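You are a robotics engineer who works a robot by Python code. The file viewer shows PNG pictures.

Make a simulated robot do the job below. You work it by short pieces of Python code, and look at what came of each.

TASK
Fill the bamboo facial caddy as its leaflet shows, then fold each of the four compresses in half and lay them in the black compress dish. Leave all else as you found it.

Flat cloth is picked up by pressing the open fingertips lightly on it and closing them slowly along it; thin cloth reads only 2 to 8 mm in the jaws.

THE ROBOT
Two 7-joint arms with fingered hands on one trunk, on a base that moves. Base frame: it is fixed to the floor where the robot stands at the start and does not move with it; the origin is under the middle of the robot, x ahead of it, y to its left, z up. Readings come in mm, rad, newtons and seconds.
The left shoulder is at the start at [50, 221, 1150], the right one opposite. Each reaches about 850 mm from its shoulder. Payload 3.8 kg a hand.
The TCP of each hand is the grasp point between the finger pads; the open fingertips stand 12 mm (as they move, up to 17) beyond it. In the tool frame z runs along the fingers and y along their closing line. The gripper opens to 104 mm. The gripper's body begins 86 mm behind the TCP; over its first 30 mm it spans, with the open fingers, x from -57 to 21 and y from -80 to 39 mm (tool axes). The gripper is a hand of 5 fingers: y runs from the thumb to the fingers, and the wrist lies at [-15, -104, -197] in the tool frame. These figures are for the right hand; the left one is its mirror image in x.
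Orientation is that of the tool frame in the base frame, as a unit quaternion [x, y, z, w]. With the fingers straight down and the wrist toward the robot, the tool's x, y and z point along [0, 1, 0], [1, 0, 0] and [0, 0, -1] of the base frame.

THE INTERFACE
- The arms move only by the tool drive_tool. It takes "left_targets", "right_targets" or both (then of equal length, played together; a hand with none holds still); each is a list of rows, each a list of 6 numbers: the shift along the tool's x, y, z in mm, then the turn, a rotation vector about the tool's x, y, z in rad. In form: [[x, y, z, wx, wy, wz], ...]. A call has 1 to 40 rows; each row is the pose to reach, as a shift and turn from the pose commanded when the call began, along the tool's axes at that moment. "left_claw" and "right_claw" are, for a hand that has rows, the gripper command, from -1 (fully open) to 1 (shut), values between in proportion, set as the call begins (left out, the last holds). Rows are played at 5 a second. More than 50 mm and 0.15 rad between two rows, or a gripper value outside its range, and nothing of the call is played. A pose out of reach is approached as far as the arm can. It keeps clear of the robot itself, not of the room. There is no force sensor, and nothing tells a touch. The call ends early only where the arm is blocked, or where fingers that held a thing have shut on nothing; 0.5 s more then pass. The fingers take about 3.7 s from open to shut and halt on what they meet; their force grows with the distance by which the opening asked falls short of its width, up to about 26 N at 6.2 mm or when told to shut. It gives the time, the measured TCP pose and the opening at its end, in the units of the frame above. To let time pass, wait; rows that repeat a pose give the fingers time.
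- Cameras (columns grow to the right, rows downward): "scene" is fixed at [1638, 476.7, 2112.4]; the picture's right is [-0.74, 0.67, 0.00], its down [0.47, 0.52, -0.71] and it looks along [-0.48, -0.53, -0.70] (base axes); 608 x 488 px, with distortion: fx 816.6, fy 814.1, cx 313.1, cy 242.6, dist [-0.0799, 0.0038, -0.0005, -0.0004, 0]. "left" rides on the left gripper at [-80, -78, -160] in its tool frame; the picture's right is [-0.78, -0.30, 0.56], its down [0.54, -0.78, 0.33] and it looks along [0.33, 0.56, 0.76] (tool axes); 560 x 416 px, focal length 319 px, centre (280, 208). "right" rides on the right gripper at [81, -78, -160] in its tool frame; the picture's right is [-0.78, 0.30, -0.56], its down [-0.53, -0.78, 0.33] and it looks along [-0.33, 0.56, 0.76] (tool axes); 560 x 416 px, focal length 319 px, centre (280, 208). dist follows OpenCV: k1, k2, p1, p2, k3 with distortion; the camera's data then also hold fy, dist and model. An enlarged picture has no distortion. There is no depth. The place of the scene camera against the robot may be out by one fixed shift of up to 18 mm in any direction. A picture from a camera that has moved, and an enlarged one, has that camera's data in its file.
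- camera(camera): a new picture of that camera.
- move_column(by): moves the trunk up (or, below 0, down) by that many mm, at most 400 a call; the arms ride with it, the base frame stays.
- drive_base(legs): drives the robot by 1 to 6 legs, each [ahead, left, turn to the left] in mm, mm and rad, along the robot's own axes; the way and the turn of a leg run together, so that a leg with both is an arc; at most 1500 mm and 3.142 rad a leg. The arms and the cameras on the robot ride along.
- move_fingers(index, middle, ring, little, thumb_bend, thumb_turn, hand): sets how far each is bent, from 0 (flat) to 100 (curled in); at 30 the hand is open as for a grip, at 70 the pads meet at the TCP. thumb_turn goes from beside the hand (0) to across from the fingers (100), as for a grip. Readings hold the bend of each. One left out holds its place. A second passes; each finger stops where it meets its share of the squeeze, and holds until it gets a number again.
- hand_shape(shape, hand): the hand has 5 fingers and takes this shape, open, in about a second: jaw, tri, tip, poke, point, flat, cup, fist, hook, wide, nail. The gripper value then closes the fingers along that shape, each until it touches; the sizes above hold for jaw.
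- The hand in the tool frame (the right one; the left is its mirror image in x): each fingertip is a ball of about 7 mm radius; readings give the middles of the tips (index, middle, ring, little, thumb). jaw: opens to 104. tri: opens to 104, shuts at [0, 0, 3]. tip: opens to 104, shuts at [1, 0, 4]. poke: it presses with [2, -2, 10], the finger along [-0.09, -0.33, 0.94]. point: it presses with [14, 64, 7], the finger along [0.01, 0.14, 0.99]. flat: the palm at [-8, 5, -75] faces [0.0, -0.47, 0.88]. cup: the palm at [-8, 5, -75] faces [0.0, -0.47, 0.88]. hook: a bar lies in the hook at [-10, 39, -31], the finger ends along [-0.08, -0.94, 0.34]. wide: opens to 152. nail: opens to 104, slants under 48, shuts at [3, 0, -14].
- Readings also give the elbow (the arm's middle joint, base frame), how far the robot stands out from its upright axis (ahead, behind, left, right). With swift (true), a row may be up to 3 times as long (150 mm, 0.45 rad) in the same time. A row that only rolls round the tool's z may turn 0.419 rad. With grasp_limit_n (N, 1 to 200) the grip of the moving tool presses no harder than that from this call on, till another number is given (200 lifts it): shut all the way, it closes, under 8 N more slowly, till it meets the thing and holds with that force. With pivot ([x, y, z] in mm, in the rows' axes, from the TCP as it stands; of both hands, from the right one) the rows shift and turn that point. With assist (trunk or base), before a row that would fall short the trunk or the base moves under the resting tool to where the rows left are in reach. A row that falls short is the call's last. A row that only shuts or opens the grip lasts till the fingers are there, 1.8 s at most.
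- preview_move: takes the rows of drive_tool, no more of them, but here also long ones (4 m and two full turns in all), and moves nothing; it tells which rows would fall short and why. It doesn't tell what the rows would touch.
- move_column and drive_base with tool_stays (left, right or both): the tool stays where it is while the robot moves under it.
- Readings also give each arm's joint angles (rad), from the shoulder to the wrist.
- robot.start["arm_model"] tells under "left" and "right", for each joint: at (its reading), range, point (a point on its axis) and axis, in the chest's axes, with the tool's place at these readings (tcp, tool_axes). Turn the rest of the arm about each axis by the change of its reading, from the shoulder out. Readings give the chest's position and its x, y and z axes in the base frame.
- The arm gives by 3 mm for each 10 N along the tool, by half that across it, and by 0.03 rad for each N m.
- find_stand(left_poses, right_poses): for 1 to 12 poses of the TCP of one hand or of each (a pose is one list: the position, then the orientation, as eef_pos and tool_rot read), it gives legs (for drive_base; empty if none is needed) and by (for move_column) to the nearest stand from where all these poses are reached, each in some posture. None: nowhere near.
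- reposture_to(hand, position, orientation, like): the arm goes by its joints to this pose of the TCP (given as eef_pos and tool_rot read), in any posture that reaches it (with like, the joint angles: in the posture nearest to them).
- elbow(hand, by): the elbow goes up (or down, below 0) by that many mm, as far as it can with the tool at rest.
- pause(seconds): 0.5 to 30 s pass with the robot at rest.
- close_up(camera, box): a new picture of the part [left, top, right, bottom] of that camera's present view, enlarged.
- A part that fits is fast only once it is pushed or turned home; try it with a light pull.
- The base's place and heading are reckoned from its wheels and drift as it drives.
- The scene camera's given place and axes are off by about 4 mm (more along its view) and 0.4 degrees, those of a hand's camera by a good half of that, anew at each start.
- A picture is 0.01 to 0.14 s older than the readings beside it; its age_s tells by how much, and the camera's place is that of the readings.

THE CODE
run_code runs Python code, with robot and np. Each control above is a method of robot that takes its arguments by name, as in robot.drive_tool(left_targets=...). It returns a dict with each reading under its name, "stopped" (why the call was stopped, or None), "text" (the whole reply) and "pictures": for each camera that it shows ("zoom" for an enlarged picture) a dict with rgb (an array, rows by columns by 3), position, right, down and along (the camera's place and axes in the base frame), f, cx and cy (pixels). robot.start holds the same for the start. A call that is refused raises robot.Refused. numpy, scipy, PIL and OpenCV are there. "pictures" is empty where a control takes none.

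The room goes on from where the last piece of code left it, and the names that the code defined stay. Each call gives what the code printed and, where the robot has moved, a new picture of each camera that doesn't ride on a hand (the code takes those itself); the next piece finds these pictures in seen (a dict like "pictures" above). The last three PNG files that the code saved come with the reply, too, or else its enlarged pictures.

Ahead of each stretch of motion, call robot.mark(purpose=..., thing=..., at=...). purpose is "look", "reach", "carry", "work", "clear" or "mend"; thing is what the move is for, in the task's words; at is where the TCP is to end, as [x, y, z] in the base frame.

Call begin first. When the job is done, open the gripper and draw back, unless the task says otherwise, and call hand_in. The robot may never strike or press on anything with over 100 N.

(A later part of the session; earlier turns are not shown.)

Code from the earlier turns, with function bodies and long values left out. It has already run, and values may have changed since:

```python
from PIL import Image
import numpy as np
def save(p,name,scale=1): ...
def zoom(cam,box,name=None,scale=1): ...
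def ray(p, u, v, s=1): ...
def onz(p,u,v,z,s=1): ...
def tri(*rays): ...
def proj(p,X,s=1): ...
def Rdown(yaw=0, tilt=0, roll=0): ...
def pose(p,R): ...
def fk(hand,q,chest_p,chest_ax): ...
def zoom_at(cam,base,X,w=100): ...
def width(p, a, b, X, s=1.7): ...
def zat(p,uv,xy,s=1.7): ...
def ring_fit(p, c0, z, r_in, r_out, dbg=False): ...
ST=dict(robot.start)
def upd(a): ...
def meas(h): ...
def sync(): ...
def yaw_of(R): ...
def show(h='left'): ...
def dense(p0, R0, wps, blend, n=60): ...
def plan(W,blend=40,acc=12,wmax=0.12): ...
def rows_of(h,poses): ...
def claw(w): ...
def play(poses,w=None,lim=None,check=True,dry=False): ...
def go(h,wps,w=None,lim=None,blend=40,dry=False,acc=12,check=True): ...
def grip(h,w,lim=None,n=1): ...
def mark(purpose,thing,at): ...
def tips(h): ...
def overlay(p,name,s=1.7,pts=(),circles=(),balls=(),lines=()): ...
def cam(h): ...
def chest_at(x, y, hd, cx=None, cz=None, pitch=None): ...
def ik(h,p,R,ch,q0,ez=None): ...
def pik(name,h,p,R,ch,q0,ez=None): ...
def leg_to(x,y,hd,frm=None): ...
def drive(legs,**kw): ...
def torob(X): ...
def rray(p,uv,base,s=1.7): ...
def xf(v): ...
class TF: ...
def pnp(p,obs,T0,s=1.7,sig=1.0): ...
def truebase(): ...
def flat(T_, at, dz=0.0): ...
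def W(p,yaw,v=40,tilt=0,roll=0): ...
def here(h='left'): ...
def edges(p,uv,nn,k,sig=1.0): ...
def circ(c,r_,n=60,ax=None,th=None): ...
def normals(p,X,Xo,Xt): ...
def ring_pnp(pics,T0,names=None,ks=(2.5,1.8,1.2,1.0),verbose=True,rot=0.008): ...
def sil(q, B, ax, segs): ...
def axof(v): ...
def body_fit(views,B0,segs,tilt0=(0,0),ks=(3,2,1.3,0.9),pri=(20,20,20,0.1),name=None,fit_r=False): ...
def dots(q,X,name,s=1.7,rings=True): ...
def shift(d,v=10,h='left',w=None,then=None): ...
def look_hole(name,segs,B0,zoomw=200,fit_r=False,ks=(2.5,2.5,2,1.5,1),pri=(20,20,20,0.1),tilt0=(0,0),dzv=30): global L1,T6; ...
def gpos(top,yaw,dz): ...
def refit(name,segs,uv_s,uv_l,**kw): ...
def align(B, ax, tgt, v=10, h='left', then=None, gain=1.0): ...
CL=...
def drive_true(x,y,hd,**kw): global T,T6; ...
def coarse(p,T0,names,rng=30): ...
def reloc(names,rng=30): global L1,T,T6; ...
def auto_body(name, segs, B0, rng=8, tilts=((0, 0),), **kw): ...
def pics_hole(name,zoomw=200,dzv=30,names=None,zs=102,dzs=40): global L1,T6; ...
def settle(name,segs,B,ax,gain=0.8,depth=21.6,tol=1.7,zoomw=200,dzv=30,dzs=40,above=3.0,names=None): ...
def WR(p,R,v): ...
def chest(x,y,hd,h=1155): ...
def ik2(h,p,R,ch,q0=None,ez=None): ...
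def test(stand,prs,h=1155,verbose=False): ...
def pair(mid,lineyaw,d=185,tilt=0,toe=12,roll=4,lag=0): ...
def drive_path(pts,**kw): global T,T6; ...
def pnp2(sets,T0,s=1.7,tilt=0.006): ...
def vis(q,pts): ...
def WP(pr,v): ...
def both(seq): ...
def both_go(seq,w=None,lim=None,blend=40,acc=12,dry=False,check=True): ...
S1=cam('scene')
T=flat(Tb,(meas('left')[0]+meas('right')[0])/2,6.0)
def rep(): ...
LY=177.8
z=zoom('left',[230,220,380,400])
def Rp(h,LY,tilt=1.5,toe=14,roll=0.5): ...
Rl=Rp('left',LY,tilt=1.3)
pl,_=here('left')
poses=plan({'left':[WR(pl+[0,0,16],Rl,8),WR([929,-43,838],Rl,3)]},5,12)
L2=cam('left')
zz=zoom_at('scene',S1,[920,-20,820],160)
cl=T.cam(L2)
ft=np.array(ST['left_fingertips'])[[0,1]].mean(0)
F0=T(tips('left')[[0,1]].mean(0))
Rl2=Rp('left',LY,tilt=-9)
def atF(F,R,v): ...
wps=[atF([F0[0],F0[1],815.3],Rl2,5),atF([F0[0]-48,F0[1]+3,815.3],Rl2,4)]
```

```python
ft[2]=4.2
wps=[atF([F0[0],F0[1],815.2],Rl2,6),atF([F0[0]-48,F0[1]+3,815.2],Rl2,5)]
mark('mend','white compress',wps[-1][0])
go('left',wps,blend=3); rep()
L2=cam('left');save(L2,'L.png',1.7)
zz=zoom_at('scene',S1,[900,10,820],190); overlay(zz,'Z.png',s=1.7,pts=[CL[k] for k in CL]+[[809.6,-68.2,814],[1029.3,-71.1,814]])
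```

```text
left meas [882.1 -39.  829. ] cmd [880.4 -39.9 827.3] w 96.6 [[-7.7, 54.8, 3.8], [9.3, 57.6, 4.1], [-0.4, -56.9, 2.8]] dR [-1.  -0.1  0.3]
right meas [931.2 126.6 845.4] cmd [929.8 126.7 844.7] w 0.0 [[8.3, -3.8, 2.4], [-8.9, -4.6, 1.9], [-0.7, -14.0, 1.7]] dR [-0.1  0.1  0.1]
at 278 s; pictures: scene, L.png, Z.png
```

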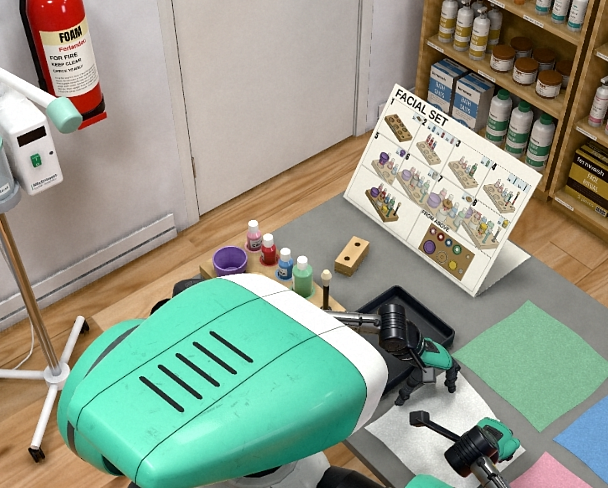

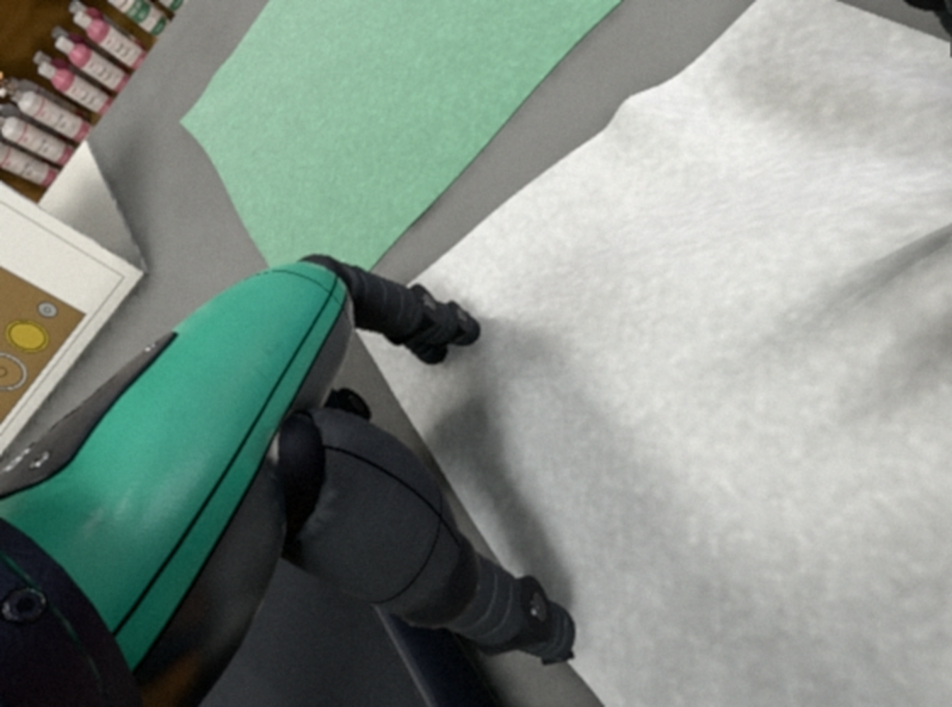

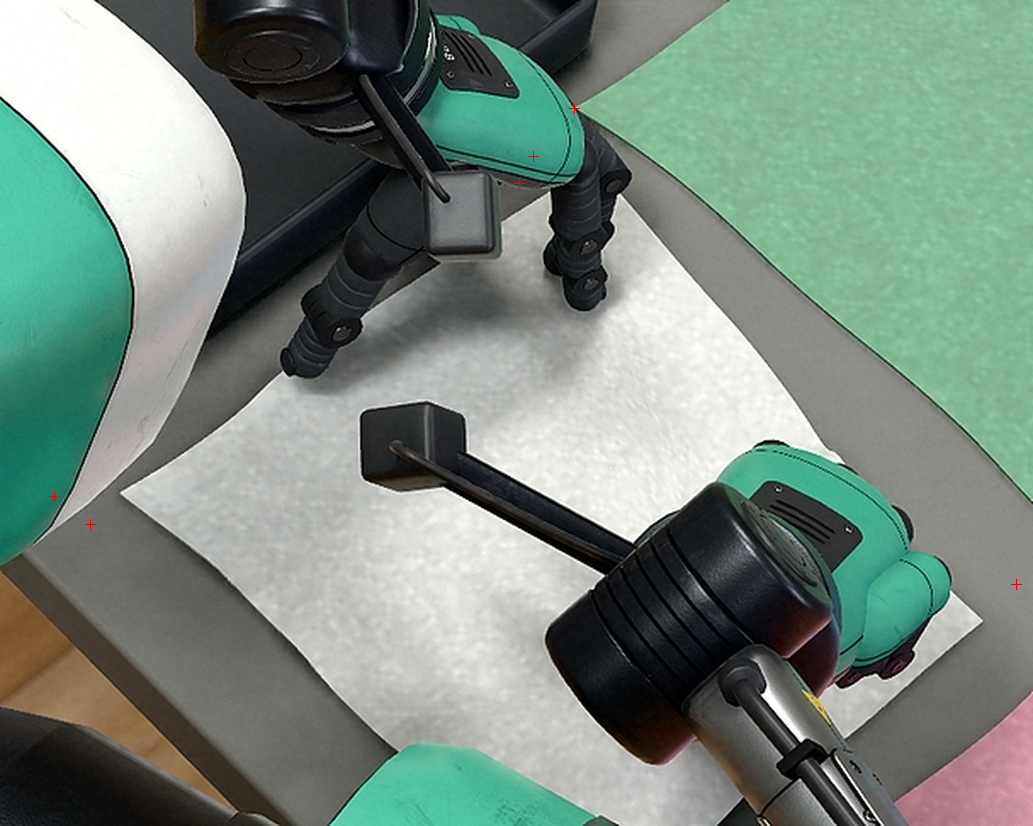

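```python
w2=onz(zz,120,493,814,1.7);print('w2',w2)
for uv in[(205,437),(280,372),(430,270),(510,215),(625,200),(700,287),(820,443),(983,623)]: print(uv,onz(zz,*uv,814,1.7))
cl=T.cam(L2)
for uv in[(358,332),(440,470),(490,550),(603,705),(412,285),(600,132)]: print(uv,onz(cl,*uv,812,1.7))
print([T(t) for t in tips('left')[[0,1,4]]])
R2=cam('right');save(R2,'R.png',1.7)
```

```text
w2 [1012.7  -73.2  814. ]
(205, 437) [974.5 -69.3 814. ]
(280, 372) [935.3 -70.5 814. ]
(430, 270) [862.9 -64.4 814. ]
(510, 215) [823.  -61.2 814. ]
(625, 200) [786.4 -37.3 814. ]
(700, 287) [795.7   6.3 814. ]
(820, 443) [815.5  77.5 814. ]
(983, 623) [830.7 160.  814. ]
(358, 332) [785.  -54.6 812. ]
(440, 470) [865.8 -62.3 812. ]
(490, 550) [902.8 -65.  812. ]
(603, 705) [962.  -64.6 812. ]
(412, 285) [791.4 -20.  812. ]
(600, 132) [814.   80.8 812. ]
[array([832.8, -16. , 818.2]), array([825.5, -31.5, 816.7]), array([936.7, -54.7, 833.9])]
at 278 s; pictures: R.png
```

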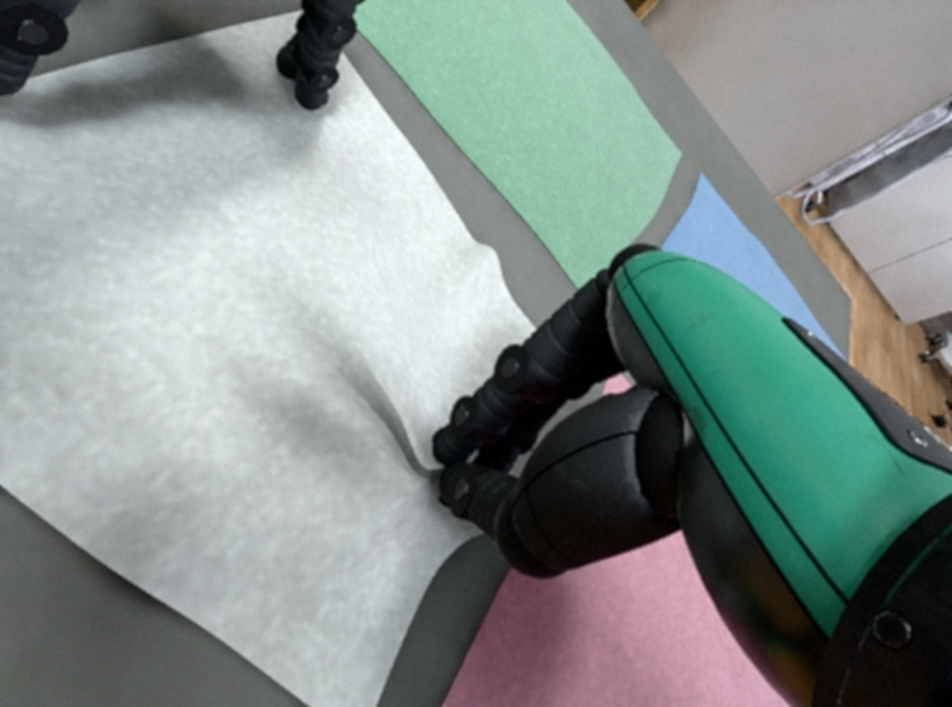

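```python
pl,Rc=here('left'); Rl=Rp('left',LY,tilt=1.3,toe=12)
P=np.array([899,-36,818.6])
mark('reach','white compress',T.inv()(P))
go('left',[WR(pl+[0,0,8],Rc,8)],check=False)
poses=plan({'left':[WR(P+[0,0,14],Rl,10),WR(P,Rl,4)]},8,12); print(len(poses['left']))
a=play(poses,w=76); rep()
a=grip('left',0,n=16); rep()
L2=cam('left');save(L2,'L.png',1.7)
z=zoom('right',[0,0,200,150]); save(z,'R.png',1.5)
zz=zoom_at('scene',S1,[900,10,820],190); overlay(zz,'Z.png',s=1.7,pts=[CL[k] for k in CL])
```

```text
11
left meas [898.7 -36.1 820. ] cmd [899.  -36.  818.6] w 75.2 [[-8.0, 45.0, 4.1], [9.5, 45.2, 4.4], [-0.5, -47.3, 3.5]] dR [-0.   0.1  0. ]
right meas [930.6 126.8 845. ] cmd [929.8 126.7 844.7] w 0.0 [[8.3, -3.8, 2.4], [-8.9, -4.6, 1.9], [-0.7, -14.0, 1.7]] dR [-0.1  0.1  0. ]
left meas [898.2 -36.5 818.6] cmd [899.  -36.  818.6] w 0.0 [[-7.7, -2.2, 1.8], [10.3, -5.9, -0.2], [-2.1, -10.0, -0.2]] dR [-0.2  0.1  0. ]
right meas [930.3 126.6 844.8] cmd [929.8 126.7 844.7] w 0.0 [[8.3, -3.8, 2.4], [-8.9, -4.6, 1.9], [-0.7, -14.0, 1.7]] dR [-0.1  0.1  0. ]
at 288 s; pictures: scene, L.png, R.png, Z.png
```

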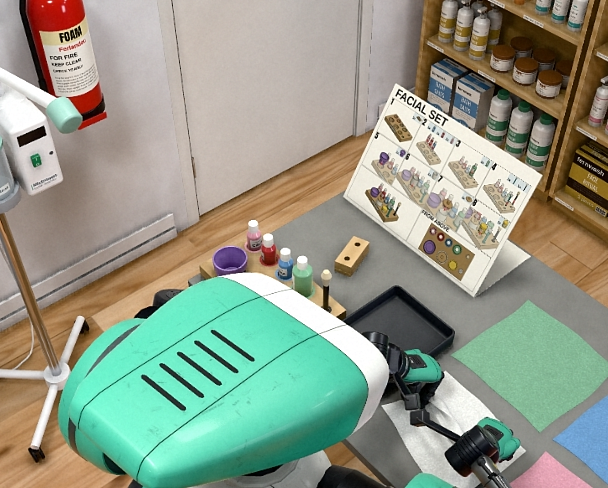

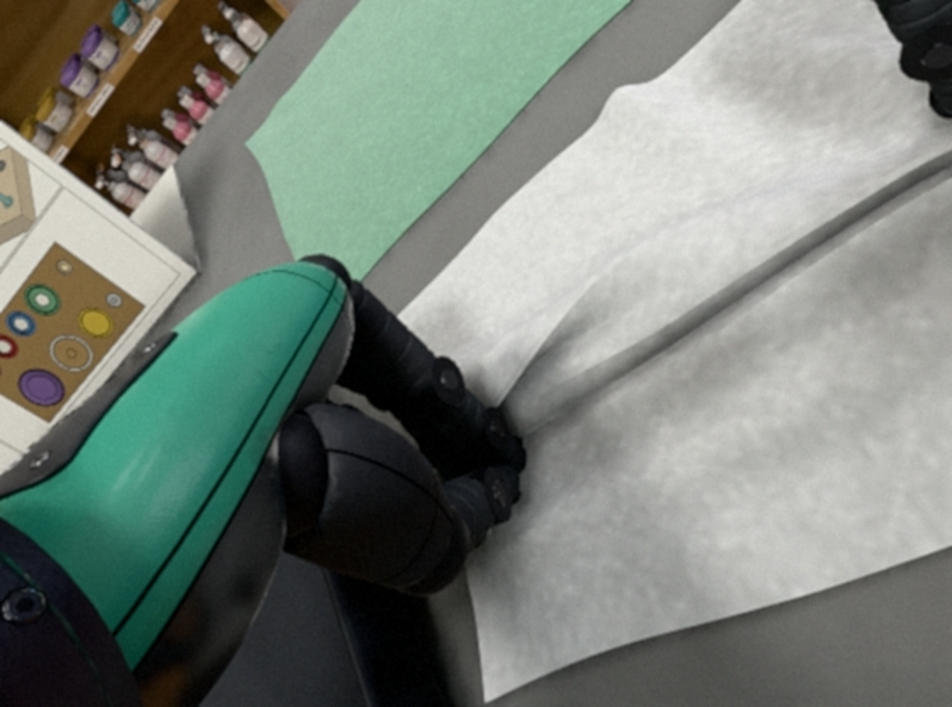

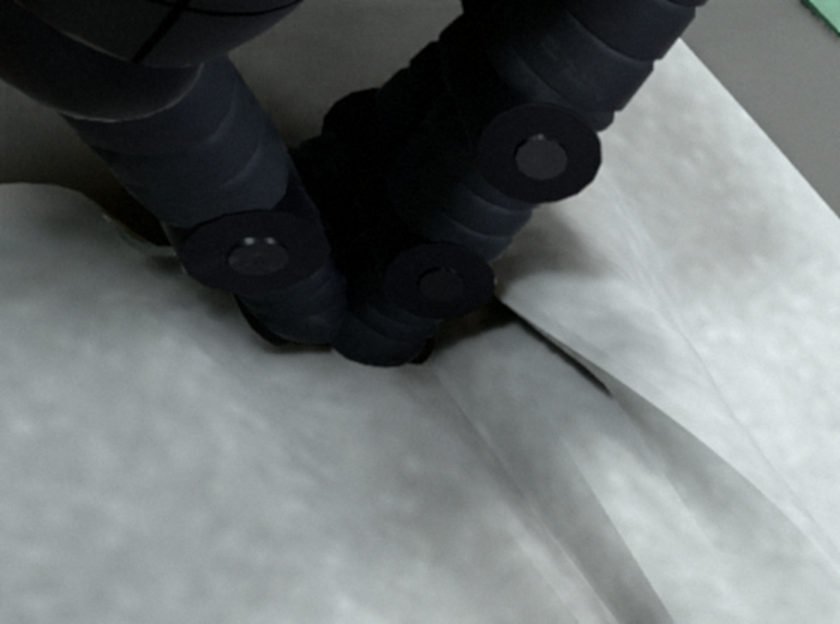

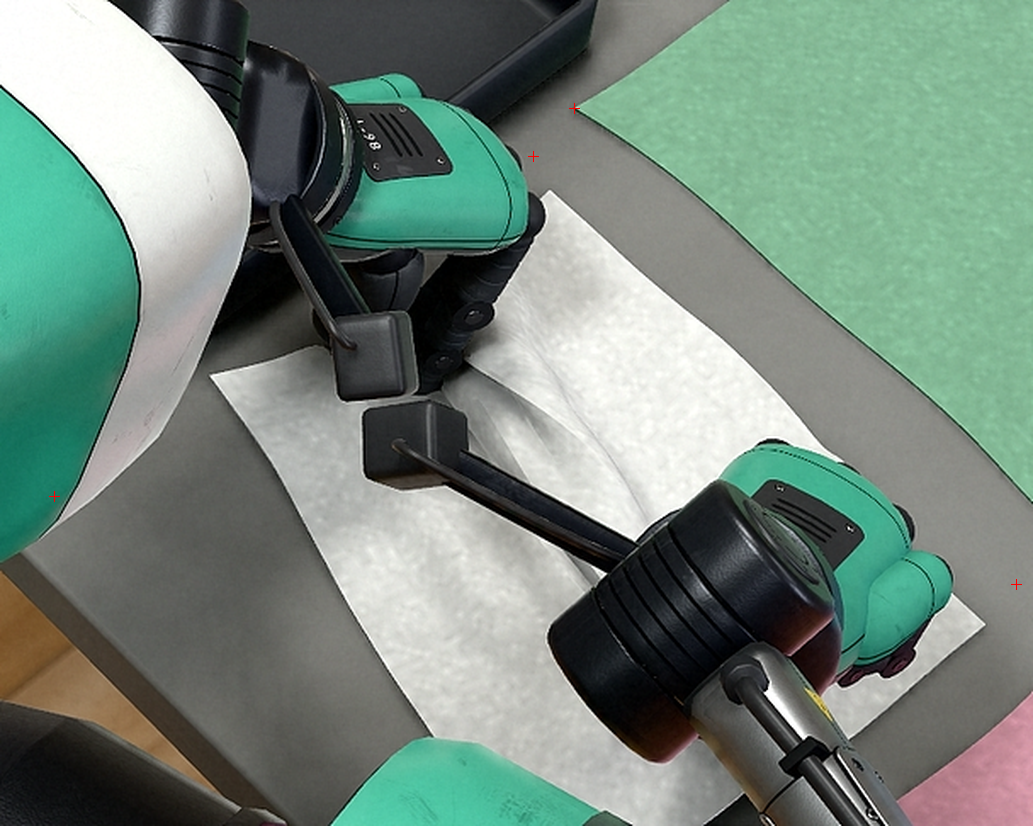

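```python
print('t',ST['time_s']); rep()
print('w1',onz(zz,551,190,814,1.7),'w2',onz(zz,210,374,814,1.7),'w3',onz(zz,986,624,814,1.7))
print([T(t) for t in tips('left')[[0,1,4]]])
z=zoom('left',[230,190,370,330]); save(z,'L.png',1.5)
z=zoom('right',[40,20,150,110]); save(z,'R.png',1.5)
```

```text
t 288.1
left meas [898.2 -36.5 818.6] cmd [899.  -36.  818.6] w 0.0 [[-7.7, -2.2, 1.8], [10.3, -5.9, -0.2], [-2.1, -10.0, -0.2]] dR [-0.2  0.1  0. ]
right meas [930.3 126.6 844.8] cmd [929.8 126.7 844.7] w 0.0 [[8.3, -3.8, 2.4], [-8.9, -4.6, 1.9], [-0.7, -14.0, 1.7]] dR [-0.1  0.1  0. ]
w1 [803.2 -58.6 814. ] w2 [954.4 -86.6 814. ] w3 [830.3 160.9 814. ]
[array([902.1, -29.5, 816.8]), array([901.3, -47.9, 818.6]), array([908.4, -36.9, 818.5])]
at 288 s; pictures: L.png, R.png
```

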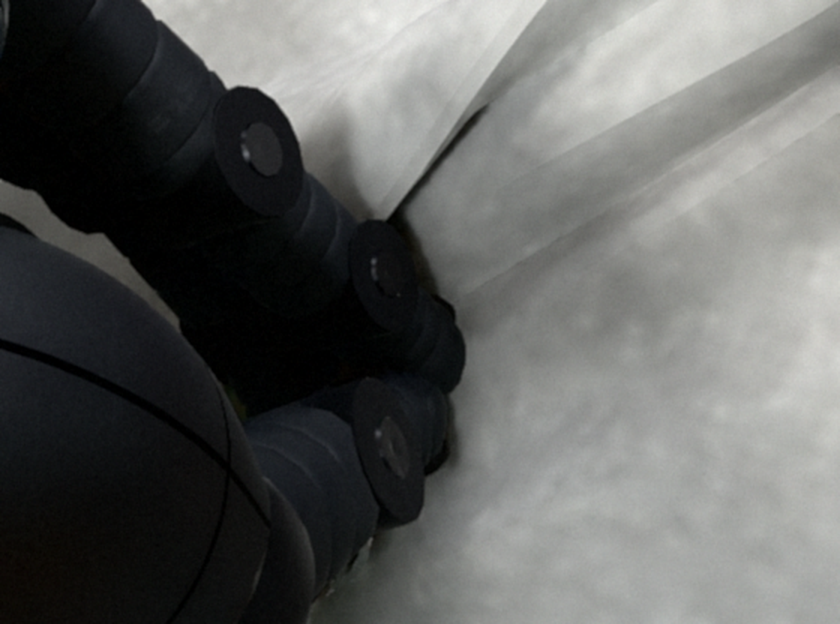

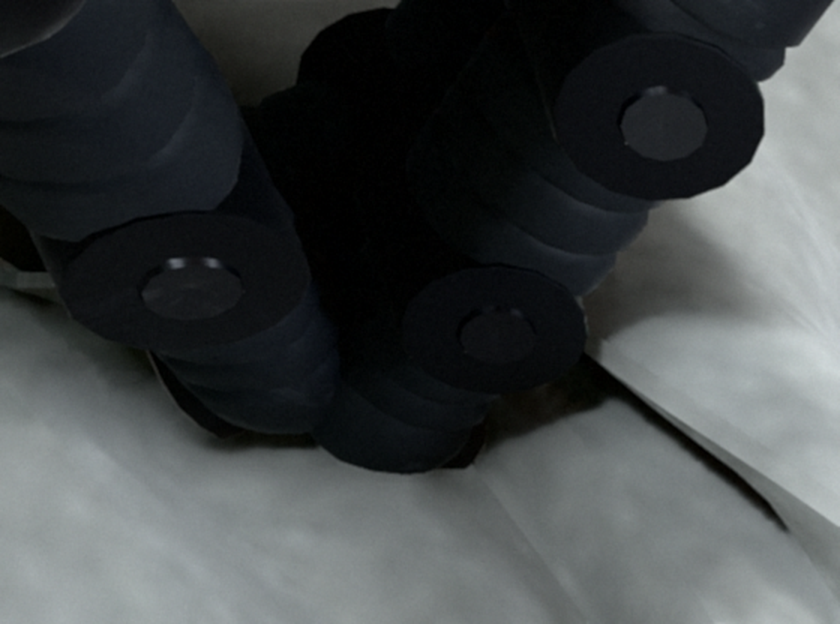

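```python
pl,Rc=here('left')
go('left',[WR(pl+[0,0,27],Rc,6)],check=False); rep()
L2=cam('left');save(L2,'L.png',1.7)
z=zoom('right',[0,0,200,150]); save(z,'R.png',1.5)
zz=zoom_at('scene',S1,[900,10,820],190); overlay(zz,'Z.png',s=1.7,pts=[CL[k] for k in CL])
```

```text
left meas [899.3 -36.7 843.8] cmd [899.  -36.  845.6] w 0.0 [[-8.0, -2.3, 2.9], [10.6, -15.0, -4.7], [0.5, -5.2, -1.4]] dR [-0.2  0.1  0. ]
right meas [930.2 126.7 844.7] cmd [929.8 126.7 844.7] w 0.0 [[8.3, -3.8, 2.4], [-8.9, -4.6, 1.9], [-0.7, -14.0, 1.7]] dR [0. 0. 0.]
at 290 s; pictures: scene, L.png, R.png, Z.png
```

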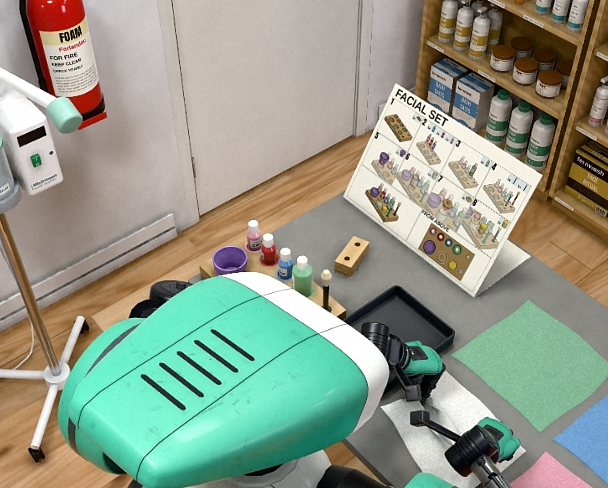

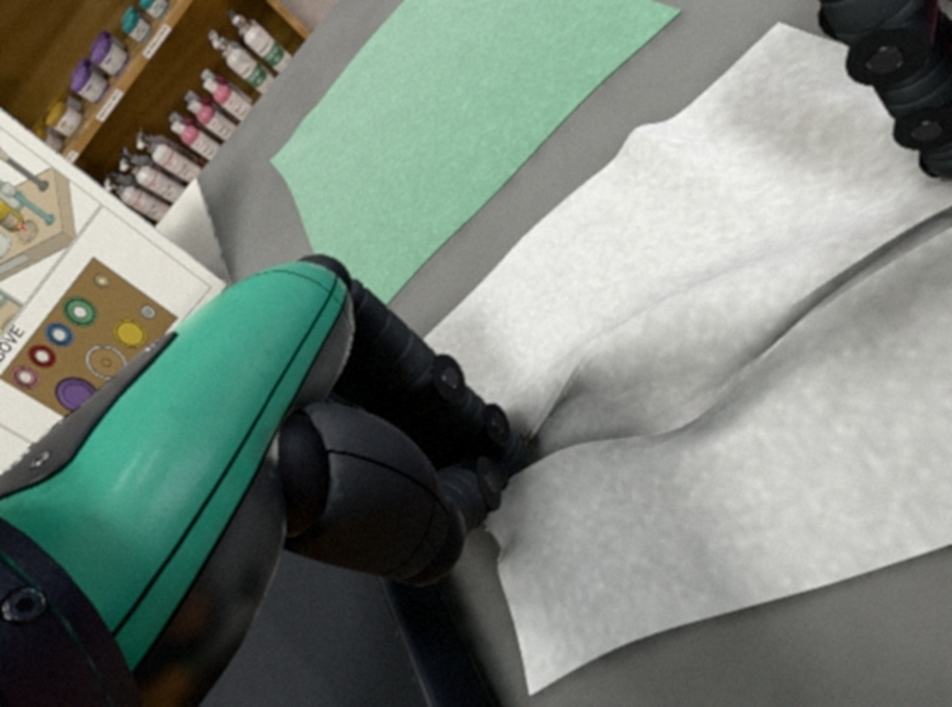

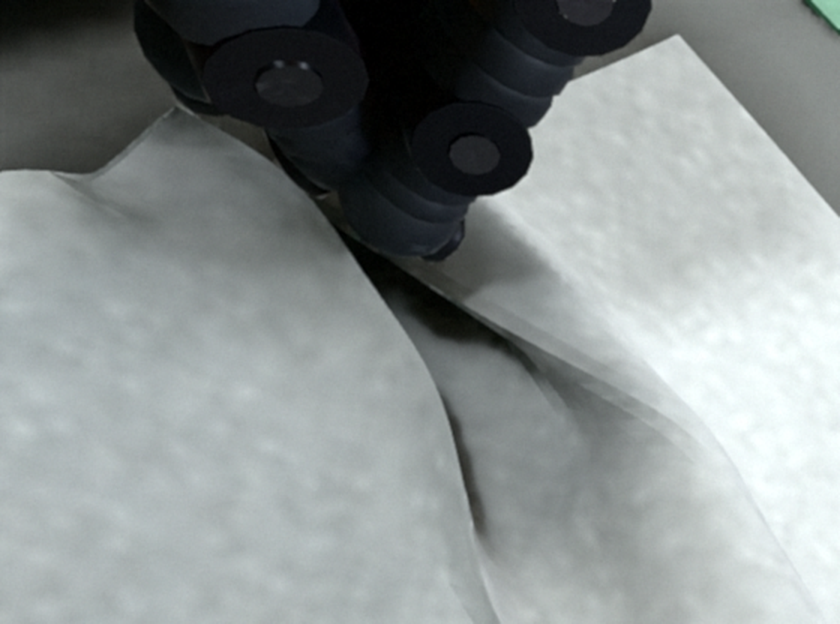

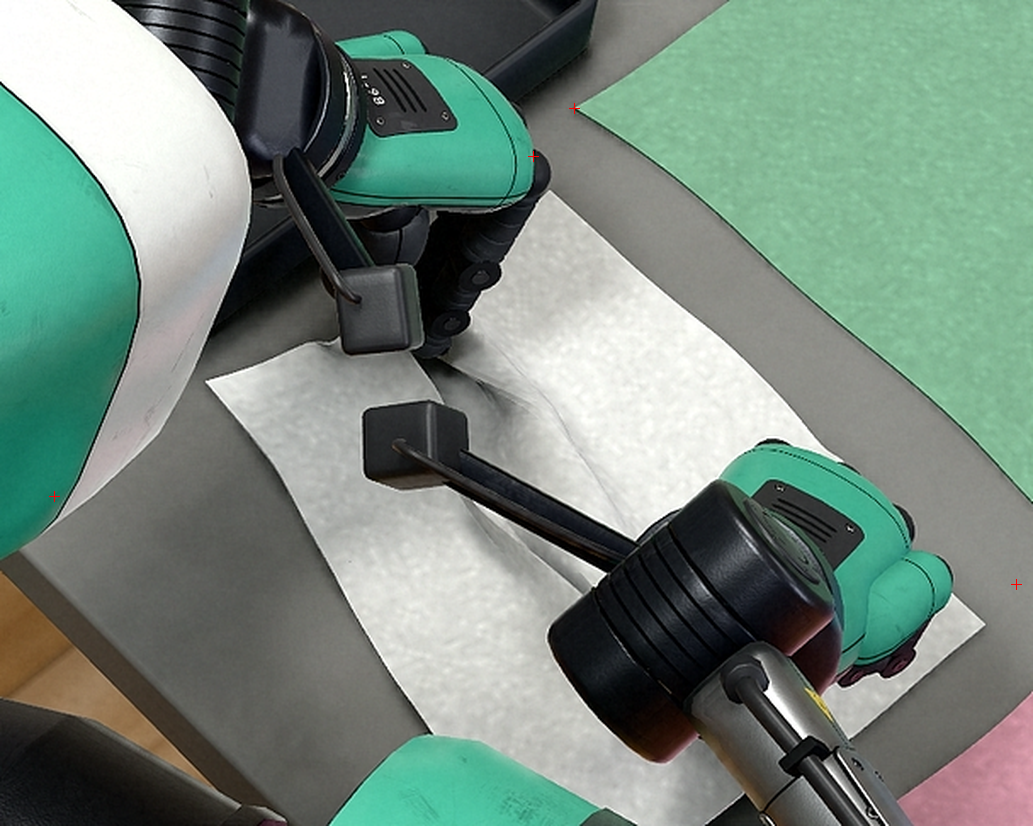

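```python
def enh(p,name,s=1.5,lo=60,hi=240):
    im=np.clip((p['rgb'].astype(float)-lo)/(hi-lo),0,1)*255
    Image.fromarray(im.astype(np.uint8)).resize((int(im.shape[1]*s),int(im.shape[0]*s)),Image.LANCZOS).save(name)
zl=zoom('left',[270,180,560,416]); enh(zl,'L.png',1.7)
zr=zoom('right',[0,0,280,290]); enh(zr,'R.png',1.7)
zs=zoom_at('scene',S1,[890,-20,820],100); enh(zs,'Z.png',1.7)
cl=T.cam(L2)
print([onz(cl,*uv,813,1.7) for uv in[(603,168),(677,117),(780,22),(530,693),(503,552)]])
```

```text
[array([815.6,  76. , 813. ]), array([826.8, 110.4, 813. ]), array([831.5, 161.9, 813. ]), array([960.5, -80.3, 813. ]), array([917.5, -62.7, 813. ])]
at 290 s; pictures: L.png, R.png, Z.png
```

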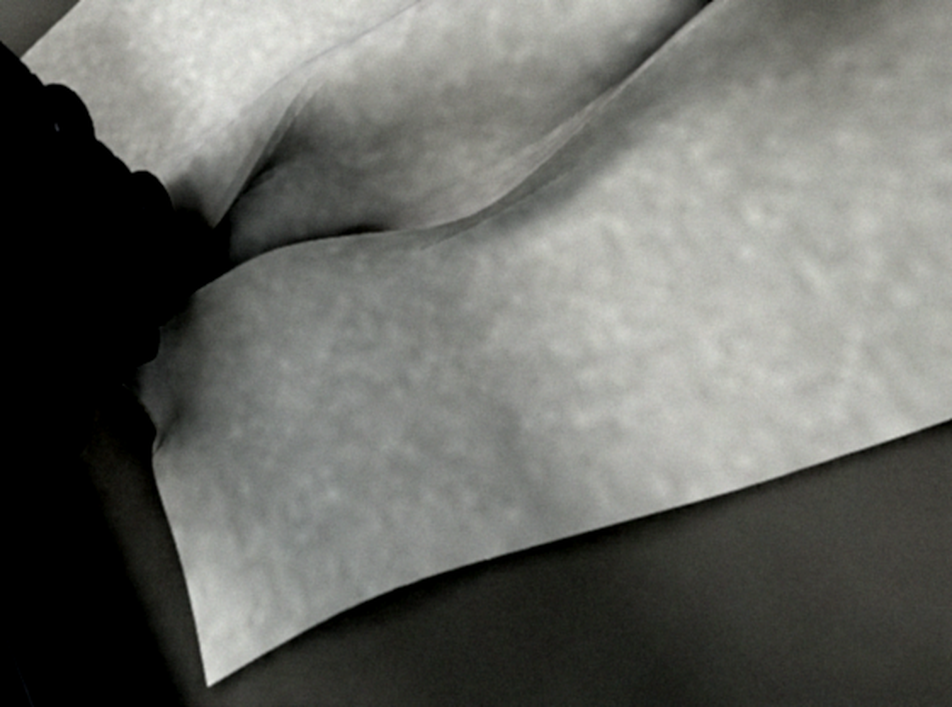

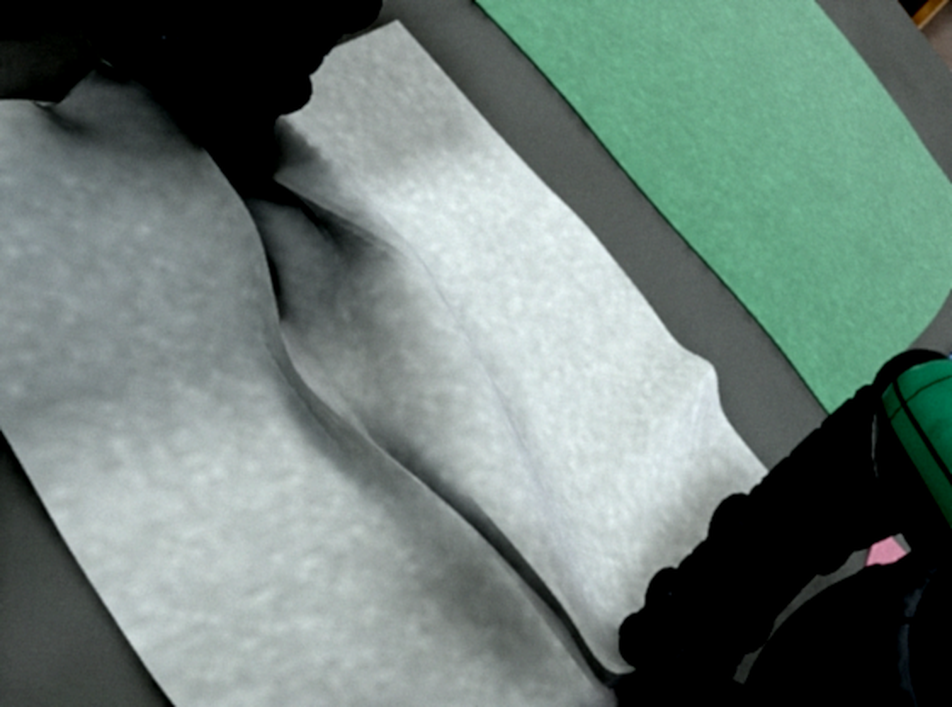

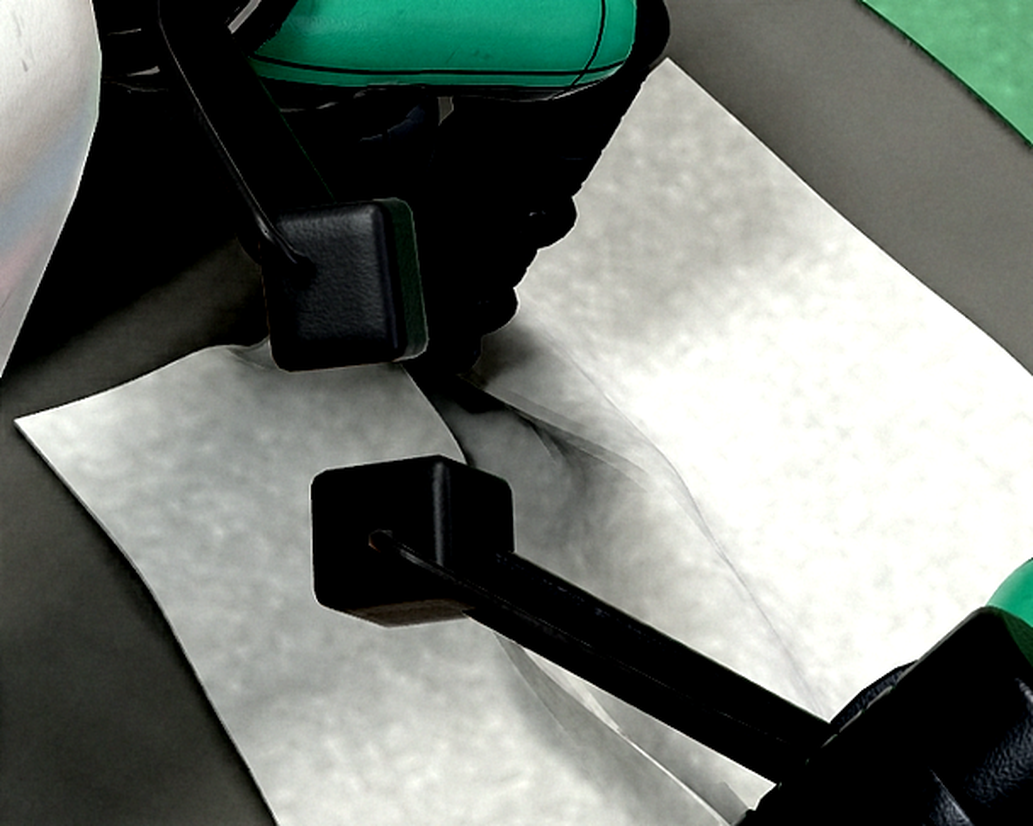

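```python
def curve3(pa,ua,pb,ub,sa=1.7,sb=1.7,zr_=(810,850)):
    ub=np.array(ub,float); tt=np.linspace(0,len(ub)-1,300); B=np.stack([np.interp(tt,np.arange(len(ub)),ub[:,j]) for j in(0,1)],1)
    for uv in ua:
        zs_=np.arange(*zr_,0.5); X=np.array([onz(pa,*uv,z_,sa) for z_ in zs_]); U=proj(pb,X,sb)
        d=np.linalg.norm(U[:,None]-B[None],axis=2).min(1); i=d.argmin(); print(uv,X[i],round(d[i],1))
cl=T.cam(zl);cr=T.cam(zr)
curve3(cr,[(100,68),(160,105),(205,150),(245,205),(270,290),(290,370),(380,445)],cl,[(135,385),(150,330),(195,290),(270,250),(420,230),(480,210),(600,100),(715,0)])
print('B');curve3(cr,[(275,180),(330,210),(390,245)],cl,[(215,228),(260,150),(315,80)])
print([onz(cl,*uv,813,1.7) for uv in[(208,686),(400,587),(700,502),(156,455)]])
print([onz(cr,*uv,813,1.7) for uv in[(398,20),(340,43),(480,120),(570,210)]])
```

```text
(100, 68) [921.4 -47.1 849.5] 9.9
(160, 105) [915.5 -38.4 846. ] 0.3
(205, 150) [916.8 -25.6 847. ] 0.2
(245, 205) [921.6 -10.8 849. ] 1.4
(270, 290) [909.4  -8.1 810.5] 3.7
(290, 370) [928.2  13.8 820. ] 0.1
(380, 445) [938.2  43.5 840. ] 0.9
B
(275, 180) [907.4 -15.3 844. ] 0.1
(330, 210) [905.1  -2.4 847. ] 0.1
(390, 245) [902.3  12.1 849.5] 8.7
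[array([961. , -80.7, 813. ]), array([968.7, -37.7, 813. ]), array([985.8,  10.9, 813. ]), array([920.4, -66.1, 813. ])]
[array([799.8, -59.9, 813. ]), array([827.6, -59.4, 813. ]), array([805.3, -19.3, 813. ]), array([804.3,  21.7, 813. ])]
at 290 s; pictures: none, as the robot has not moved
```

```python
print('A');curve3(zs,[(405,368),(440,420),(468,460),(500,635)],cr,[(100,68),(160,105),(205,150),(245,205),(270,290),(290,370),(380,445),(470,520)])
print('B');curve3(zs,[(480,385),(560,425),(650,470)],cr,[(240,165),(275,180),(330,210),(390,245),(430,280)])
print('kink',tri(ray(zs,240,349,1.7),ray(cr,50,104,1.7),ray(cl,160,445,1.7)))
print('corner',tri(ray(zs,15,418,1.7),ray(cl,208,686,1.7)))
print('w1',tri(ray(zs,668,58,1.7),ray(cr,398,20,1.7)))
print([T(t) for t in tips('left')[[0,1,4]]])
```

```text
A
(405, 368) [901.  -39.7 825. ] 0.4
(440, 420) [909.8 -23.9 834. ] 0.4
(468, 460) [899.4 -23.4 811. ] 0.6
(500, 635) [944.3  20.1 849.5] 6.3
B
(480, 385) [890.2 -29.9 819.5] 0.2
(560, 425) [891.8  -9.8 830. ] 0.3
(650, 470) [888.2   8.8 832.5] 0.0
kink (array([923.4, -59.6, 827.5]), [2.5, 1.2, 2.5])
corner (array([961., -81., 818.]), [2.8, 2.8])
w1 (array([806.1, -56.6, 818.2]), [0.2, 0.2])
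[array([903.5, -29.5, 840.9]), array([911.4, -50.7, 848.1]), array([904.3, -38.5, 845.1])]
at 290 s; pictures: none, as the robot has not moved
```

```python
pl,Rc=here('left'); Rl=Rp('left',LY,tilt=0.1,toe=12,roll=0)
P=np.array([898,-36,818.0])
mark('mend','white compress',T.inv()(P))
poses=plan({'left':[WR([898,-36,856],Rl,6)]},5,12); poses['left']+=[poses['left'][-1]]*max(0,9-len(poses['left']))
a=play(poses,w=56)
a=go('left',[WR(P+[0,0,10],Rl,14),WR(P,Rl,4)],blend=5); rep()
a=grip('left',104,n=9); rep()
L2=cam('left');save(L2,'L.png',1.7)
zr=zoom('right',[0,0,280,290]); enh(zr,'R.png',1.7,lo=20)
zz=zoom_at('scene',S1,[900,10,820],190); overlay(zz,'Z.png',s=1.7,pts=[CL[k] for k in CL])
```

```text
left meas [897.6 -36.5 820.4] cmd [898. -36. 818.] w 55.7 [[-8.7, 33.7, 4.0], [8.6, 35.1, 4.1], [-0.7, -36.5, 3.3]] dR [-0.6 -0.1 -0. ]
right meas [930.8 126.7 845. ] cmd [929.8 126.7 844.7] w 0.0 [[8.3, -3.8, 2.4], [-8.9, -4.6, 1.9], [-0.7, -14.0, 1.7]] dR [-0.1  0.1  0. ]
left meas [895.7 -36.  819.8] cmd [898. -36. 818.] w 97.4 [[-9.3, 59.0, 3.6], [8.4, 59.2, 3.6], [-0.8, -60.0, 0.5]] dR [-1.  -0.1  0. ]
right meas [930.3 126.7 844.8] cmd [929.8 126.7 844.7] w 0.0 [[8.3, -3.8, 2.4], [-8.9, -4.6, 1.9], [-0.7, -14.0, 1.7]] dR [ 0.  -0.   0.1]
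at 300 s; pictures: scene, L.png, R.png, Z.png
```

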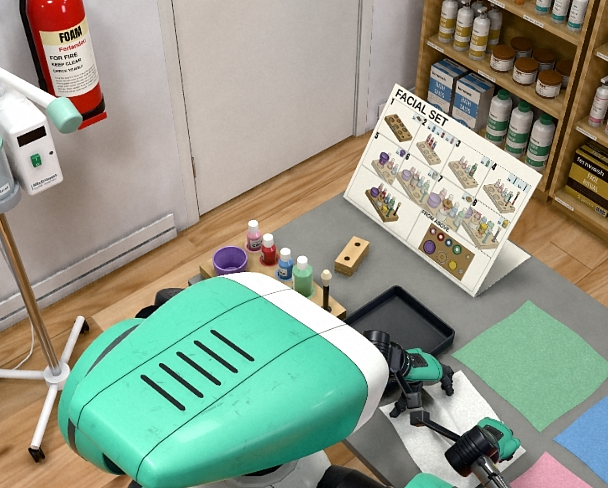

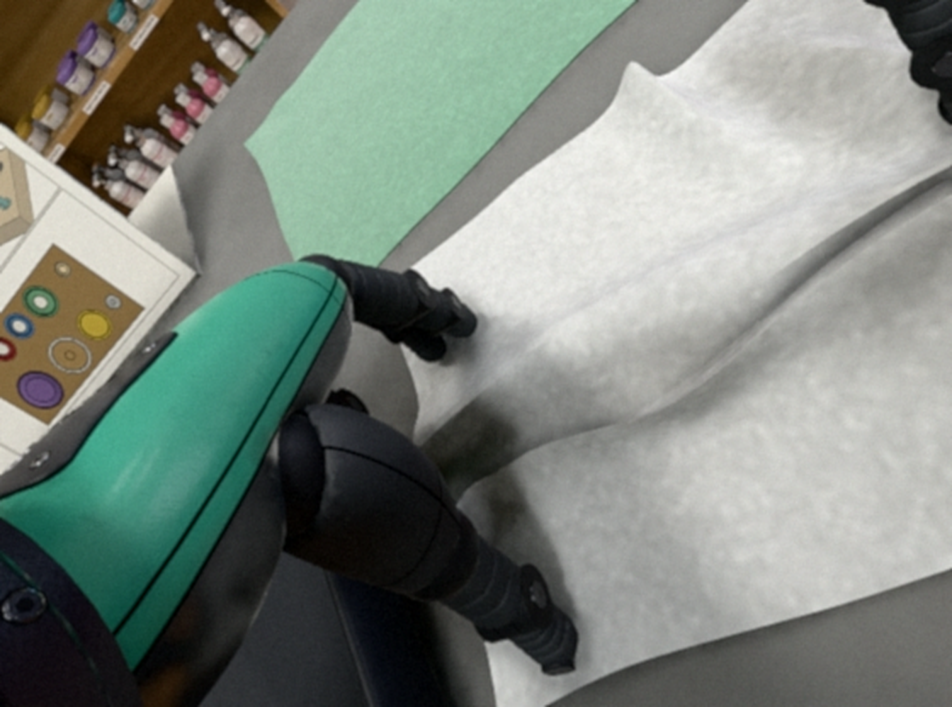

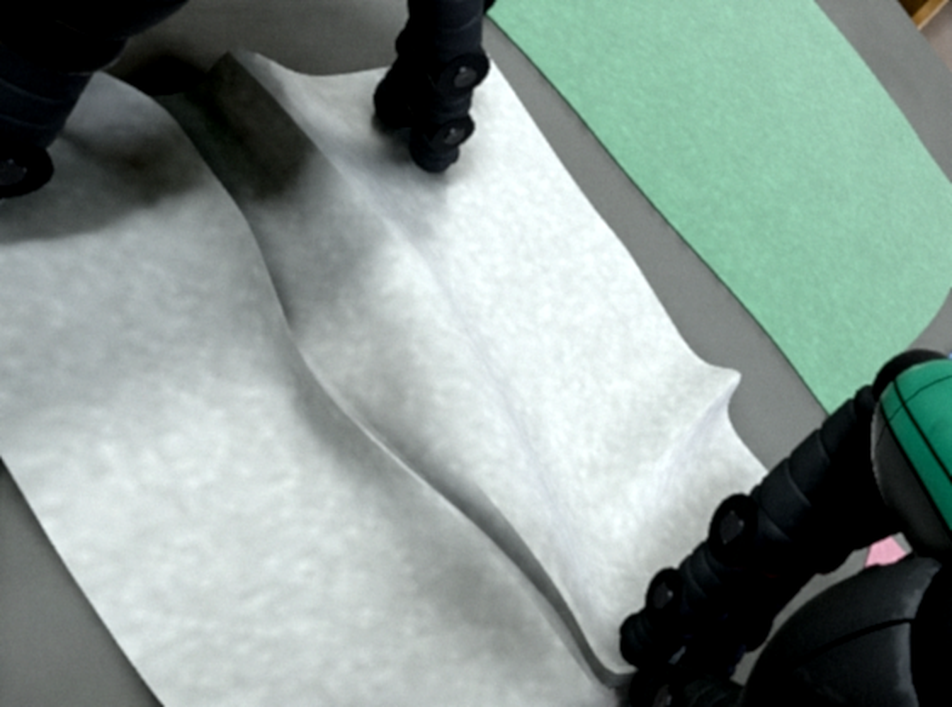

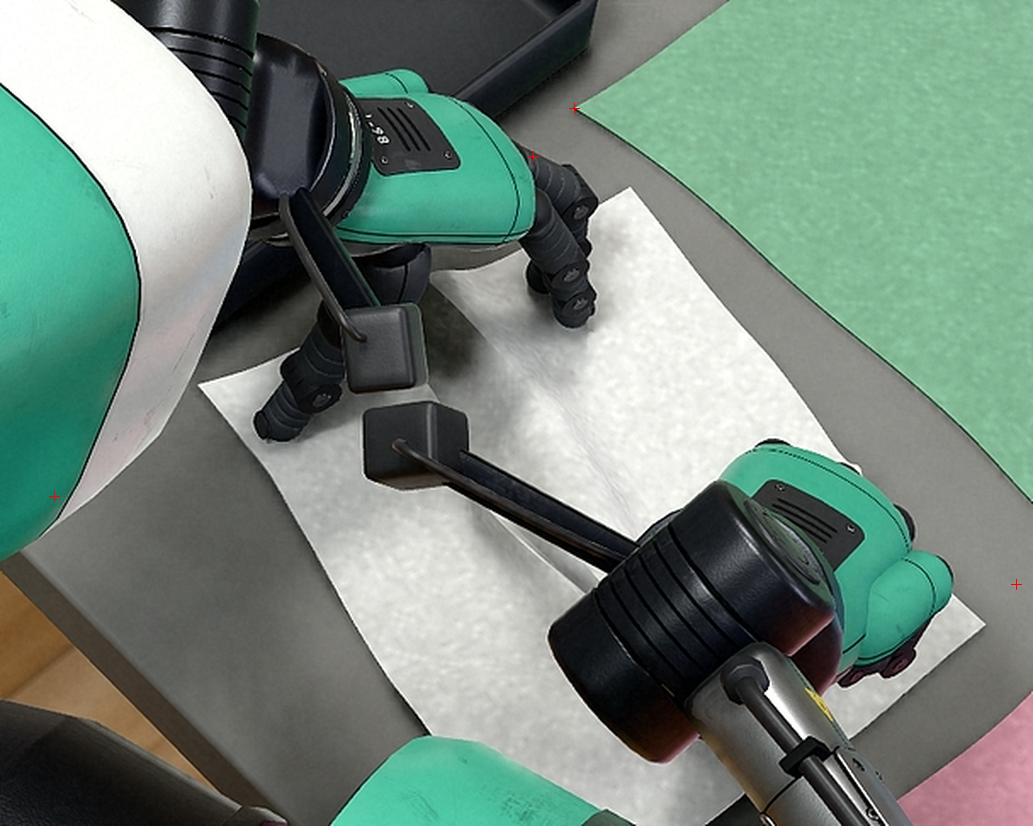

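```python
ft=np.array([-0.5,-60,1.5]); F0=T(tips('left')[4]); print(F0)
Rl2=Rp('left',LY,tilt=9,toe=12,roll=0)
wps=[atF([F0[0],F0[1],815.2],Rl2,6),atF([F0[0]+54,F0[1]+7,815.2],Rl2,6)]
go('left',wps,blend=3); rep()
L2=cam('left');save(L2,'L.png',1.7)
zr=zoom('right',[0,0,280,290]); enh(zr,'R.png',1.7,lo=20)
zz=zoom_at('scene',S1,[900,10,820],190); overlay(zz,'Z.png',s=1.7,pts=[CL[k] for k in CL])
```

```text
[954.  -50.  818.1]
left meas [951.4 -29.5 824.4] cmd [950.7 -28.8 825.9] w 97.4 [[-9.3, 59.0, 3.6], [8.4, 59.2, 3.6], [-0.2, -60.5, 0.5]] dR [ 0.  -0.   0.1]
right meas [930.3 126.6 844.8] cmd [929.8 126.7 844.7] w 0.0 [[8.3, -3.8, 2.4], [-8.9, -4.6, 1.9], [-0.7, -14.0, 1.7]] dR [ 0.  -0.   0.1]
at 307 s; pictures: scene, L.png, R.png, Z.png
```

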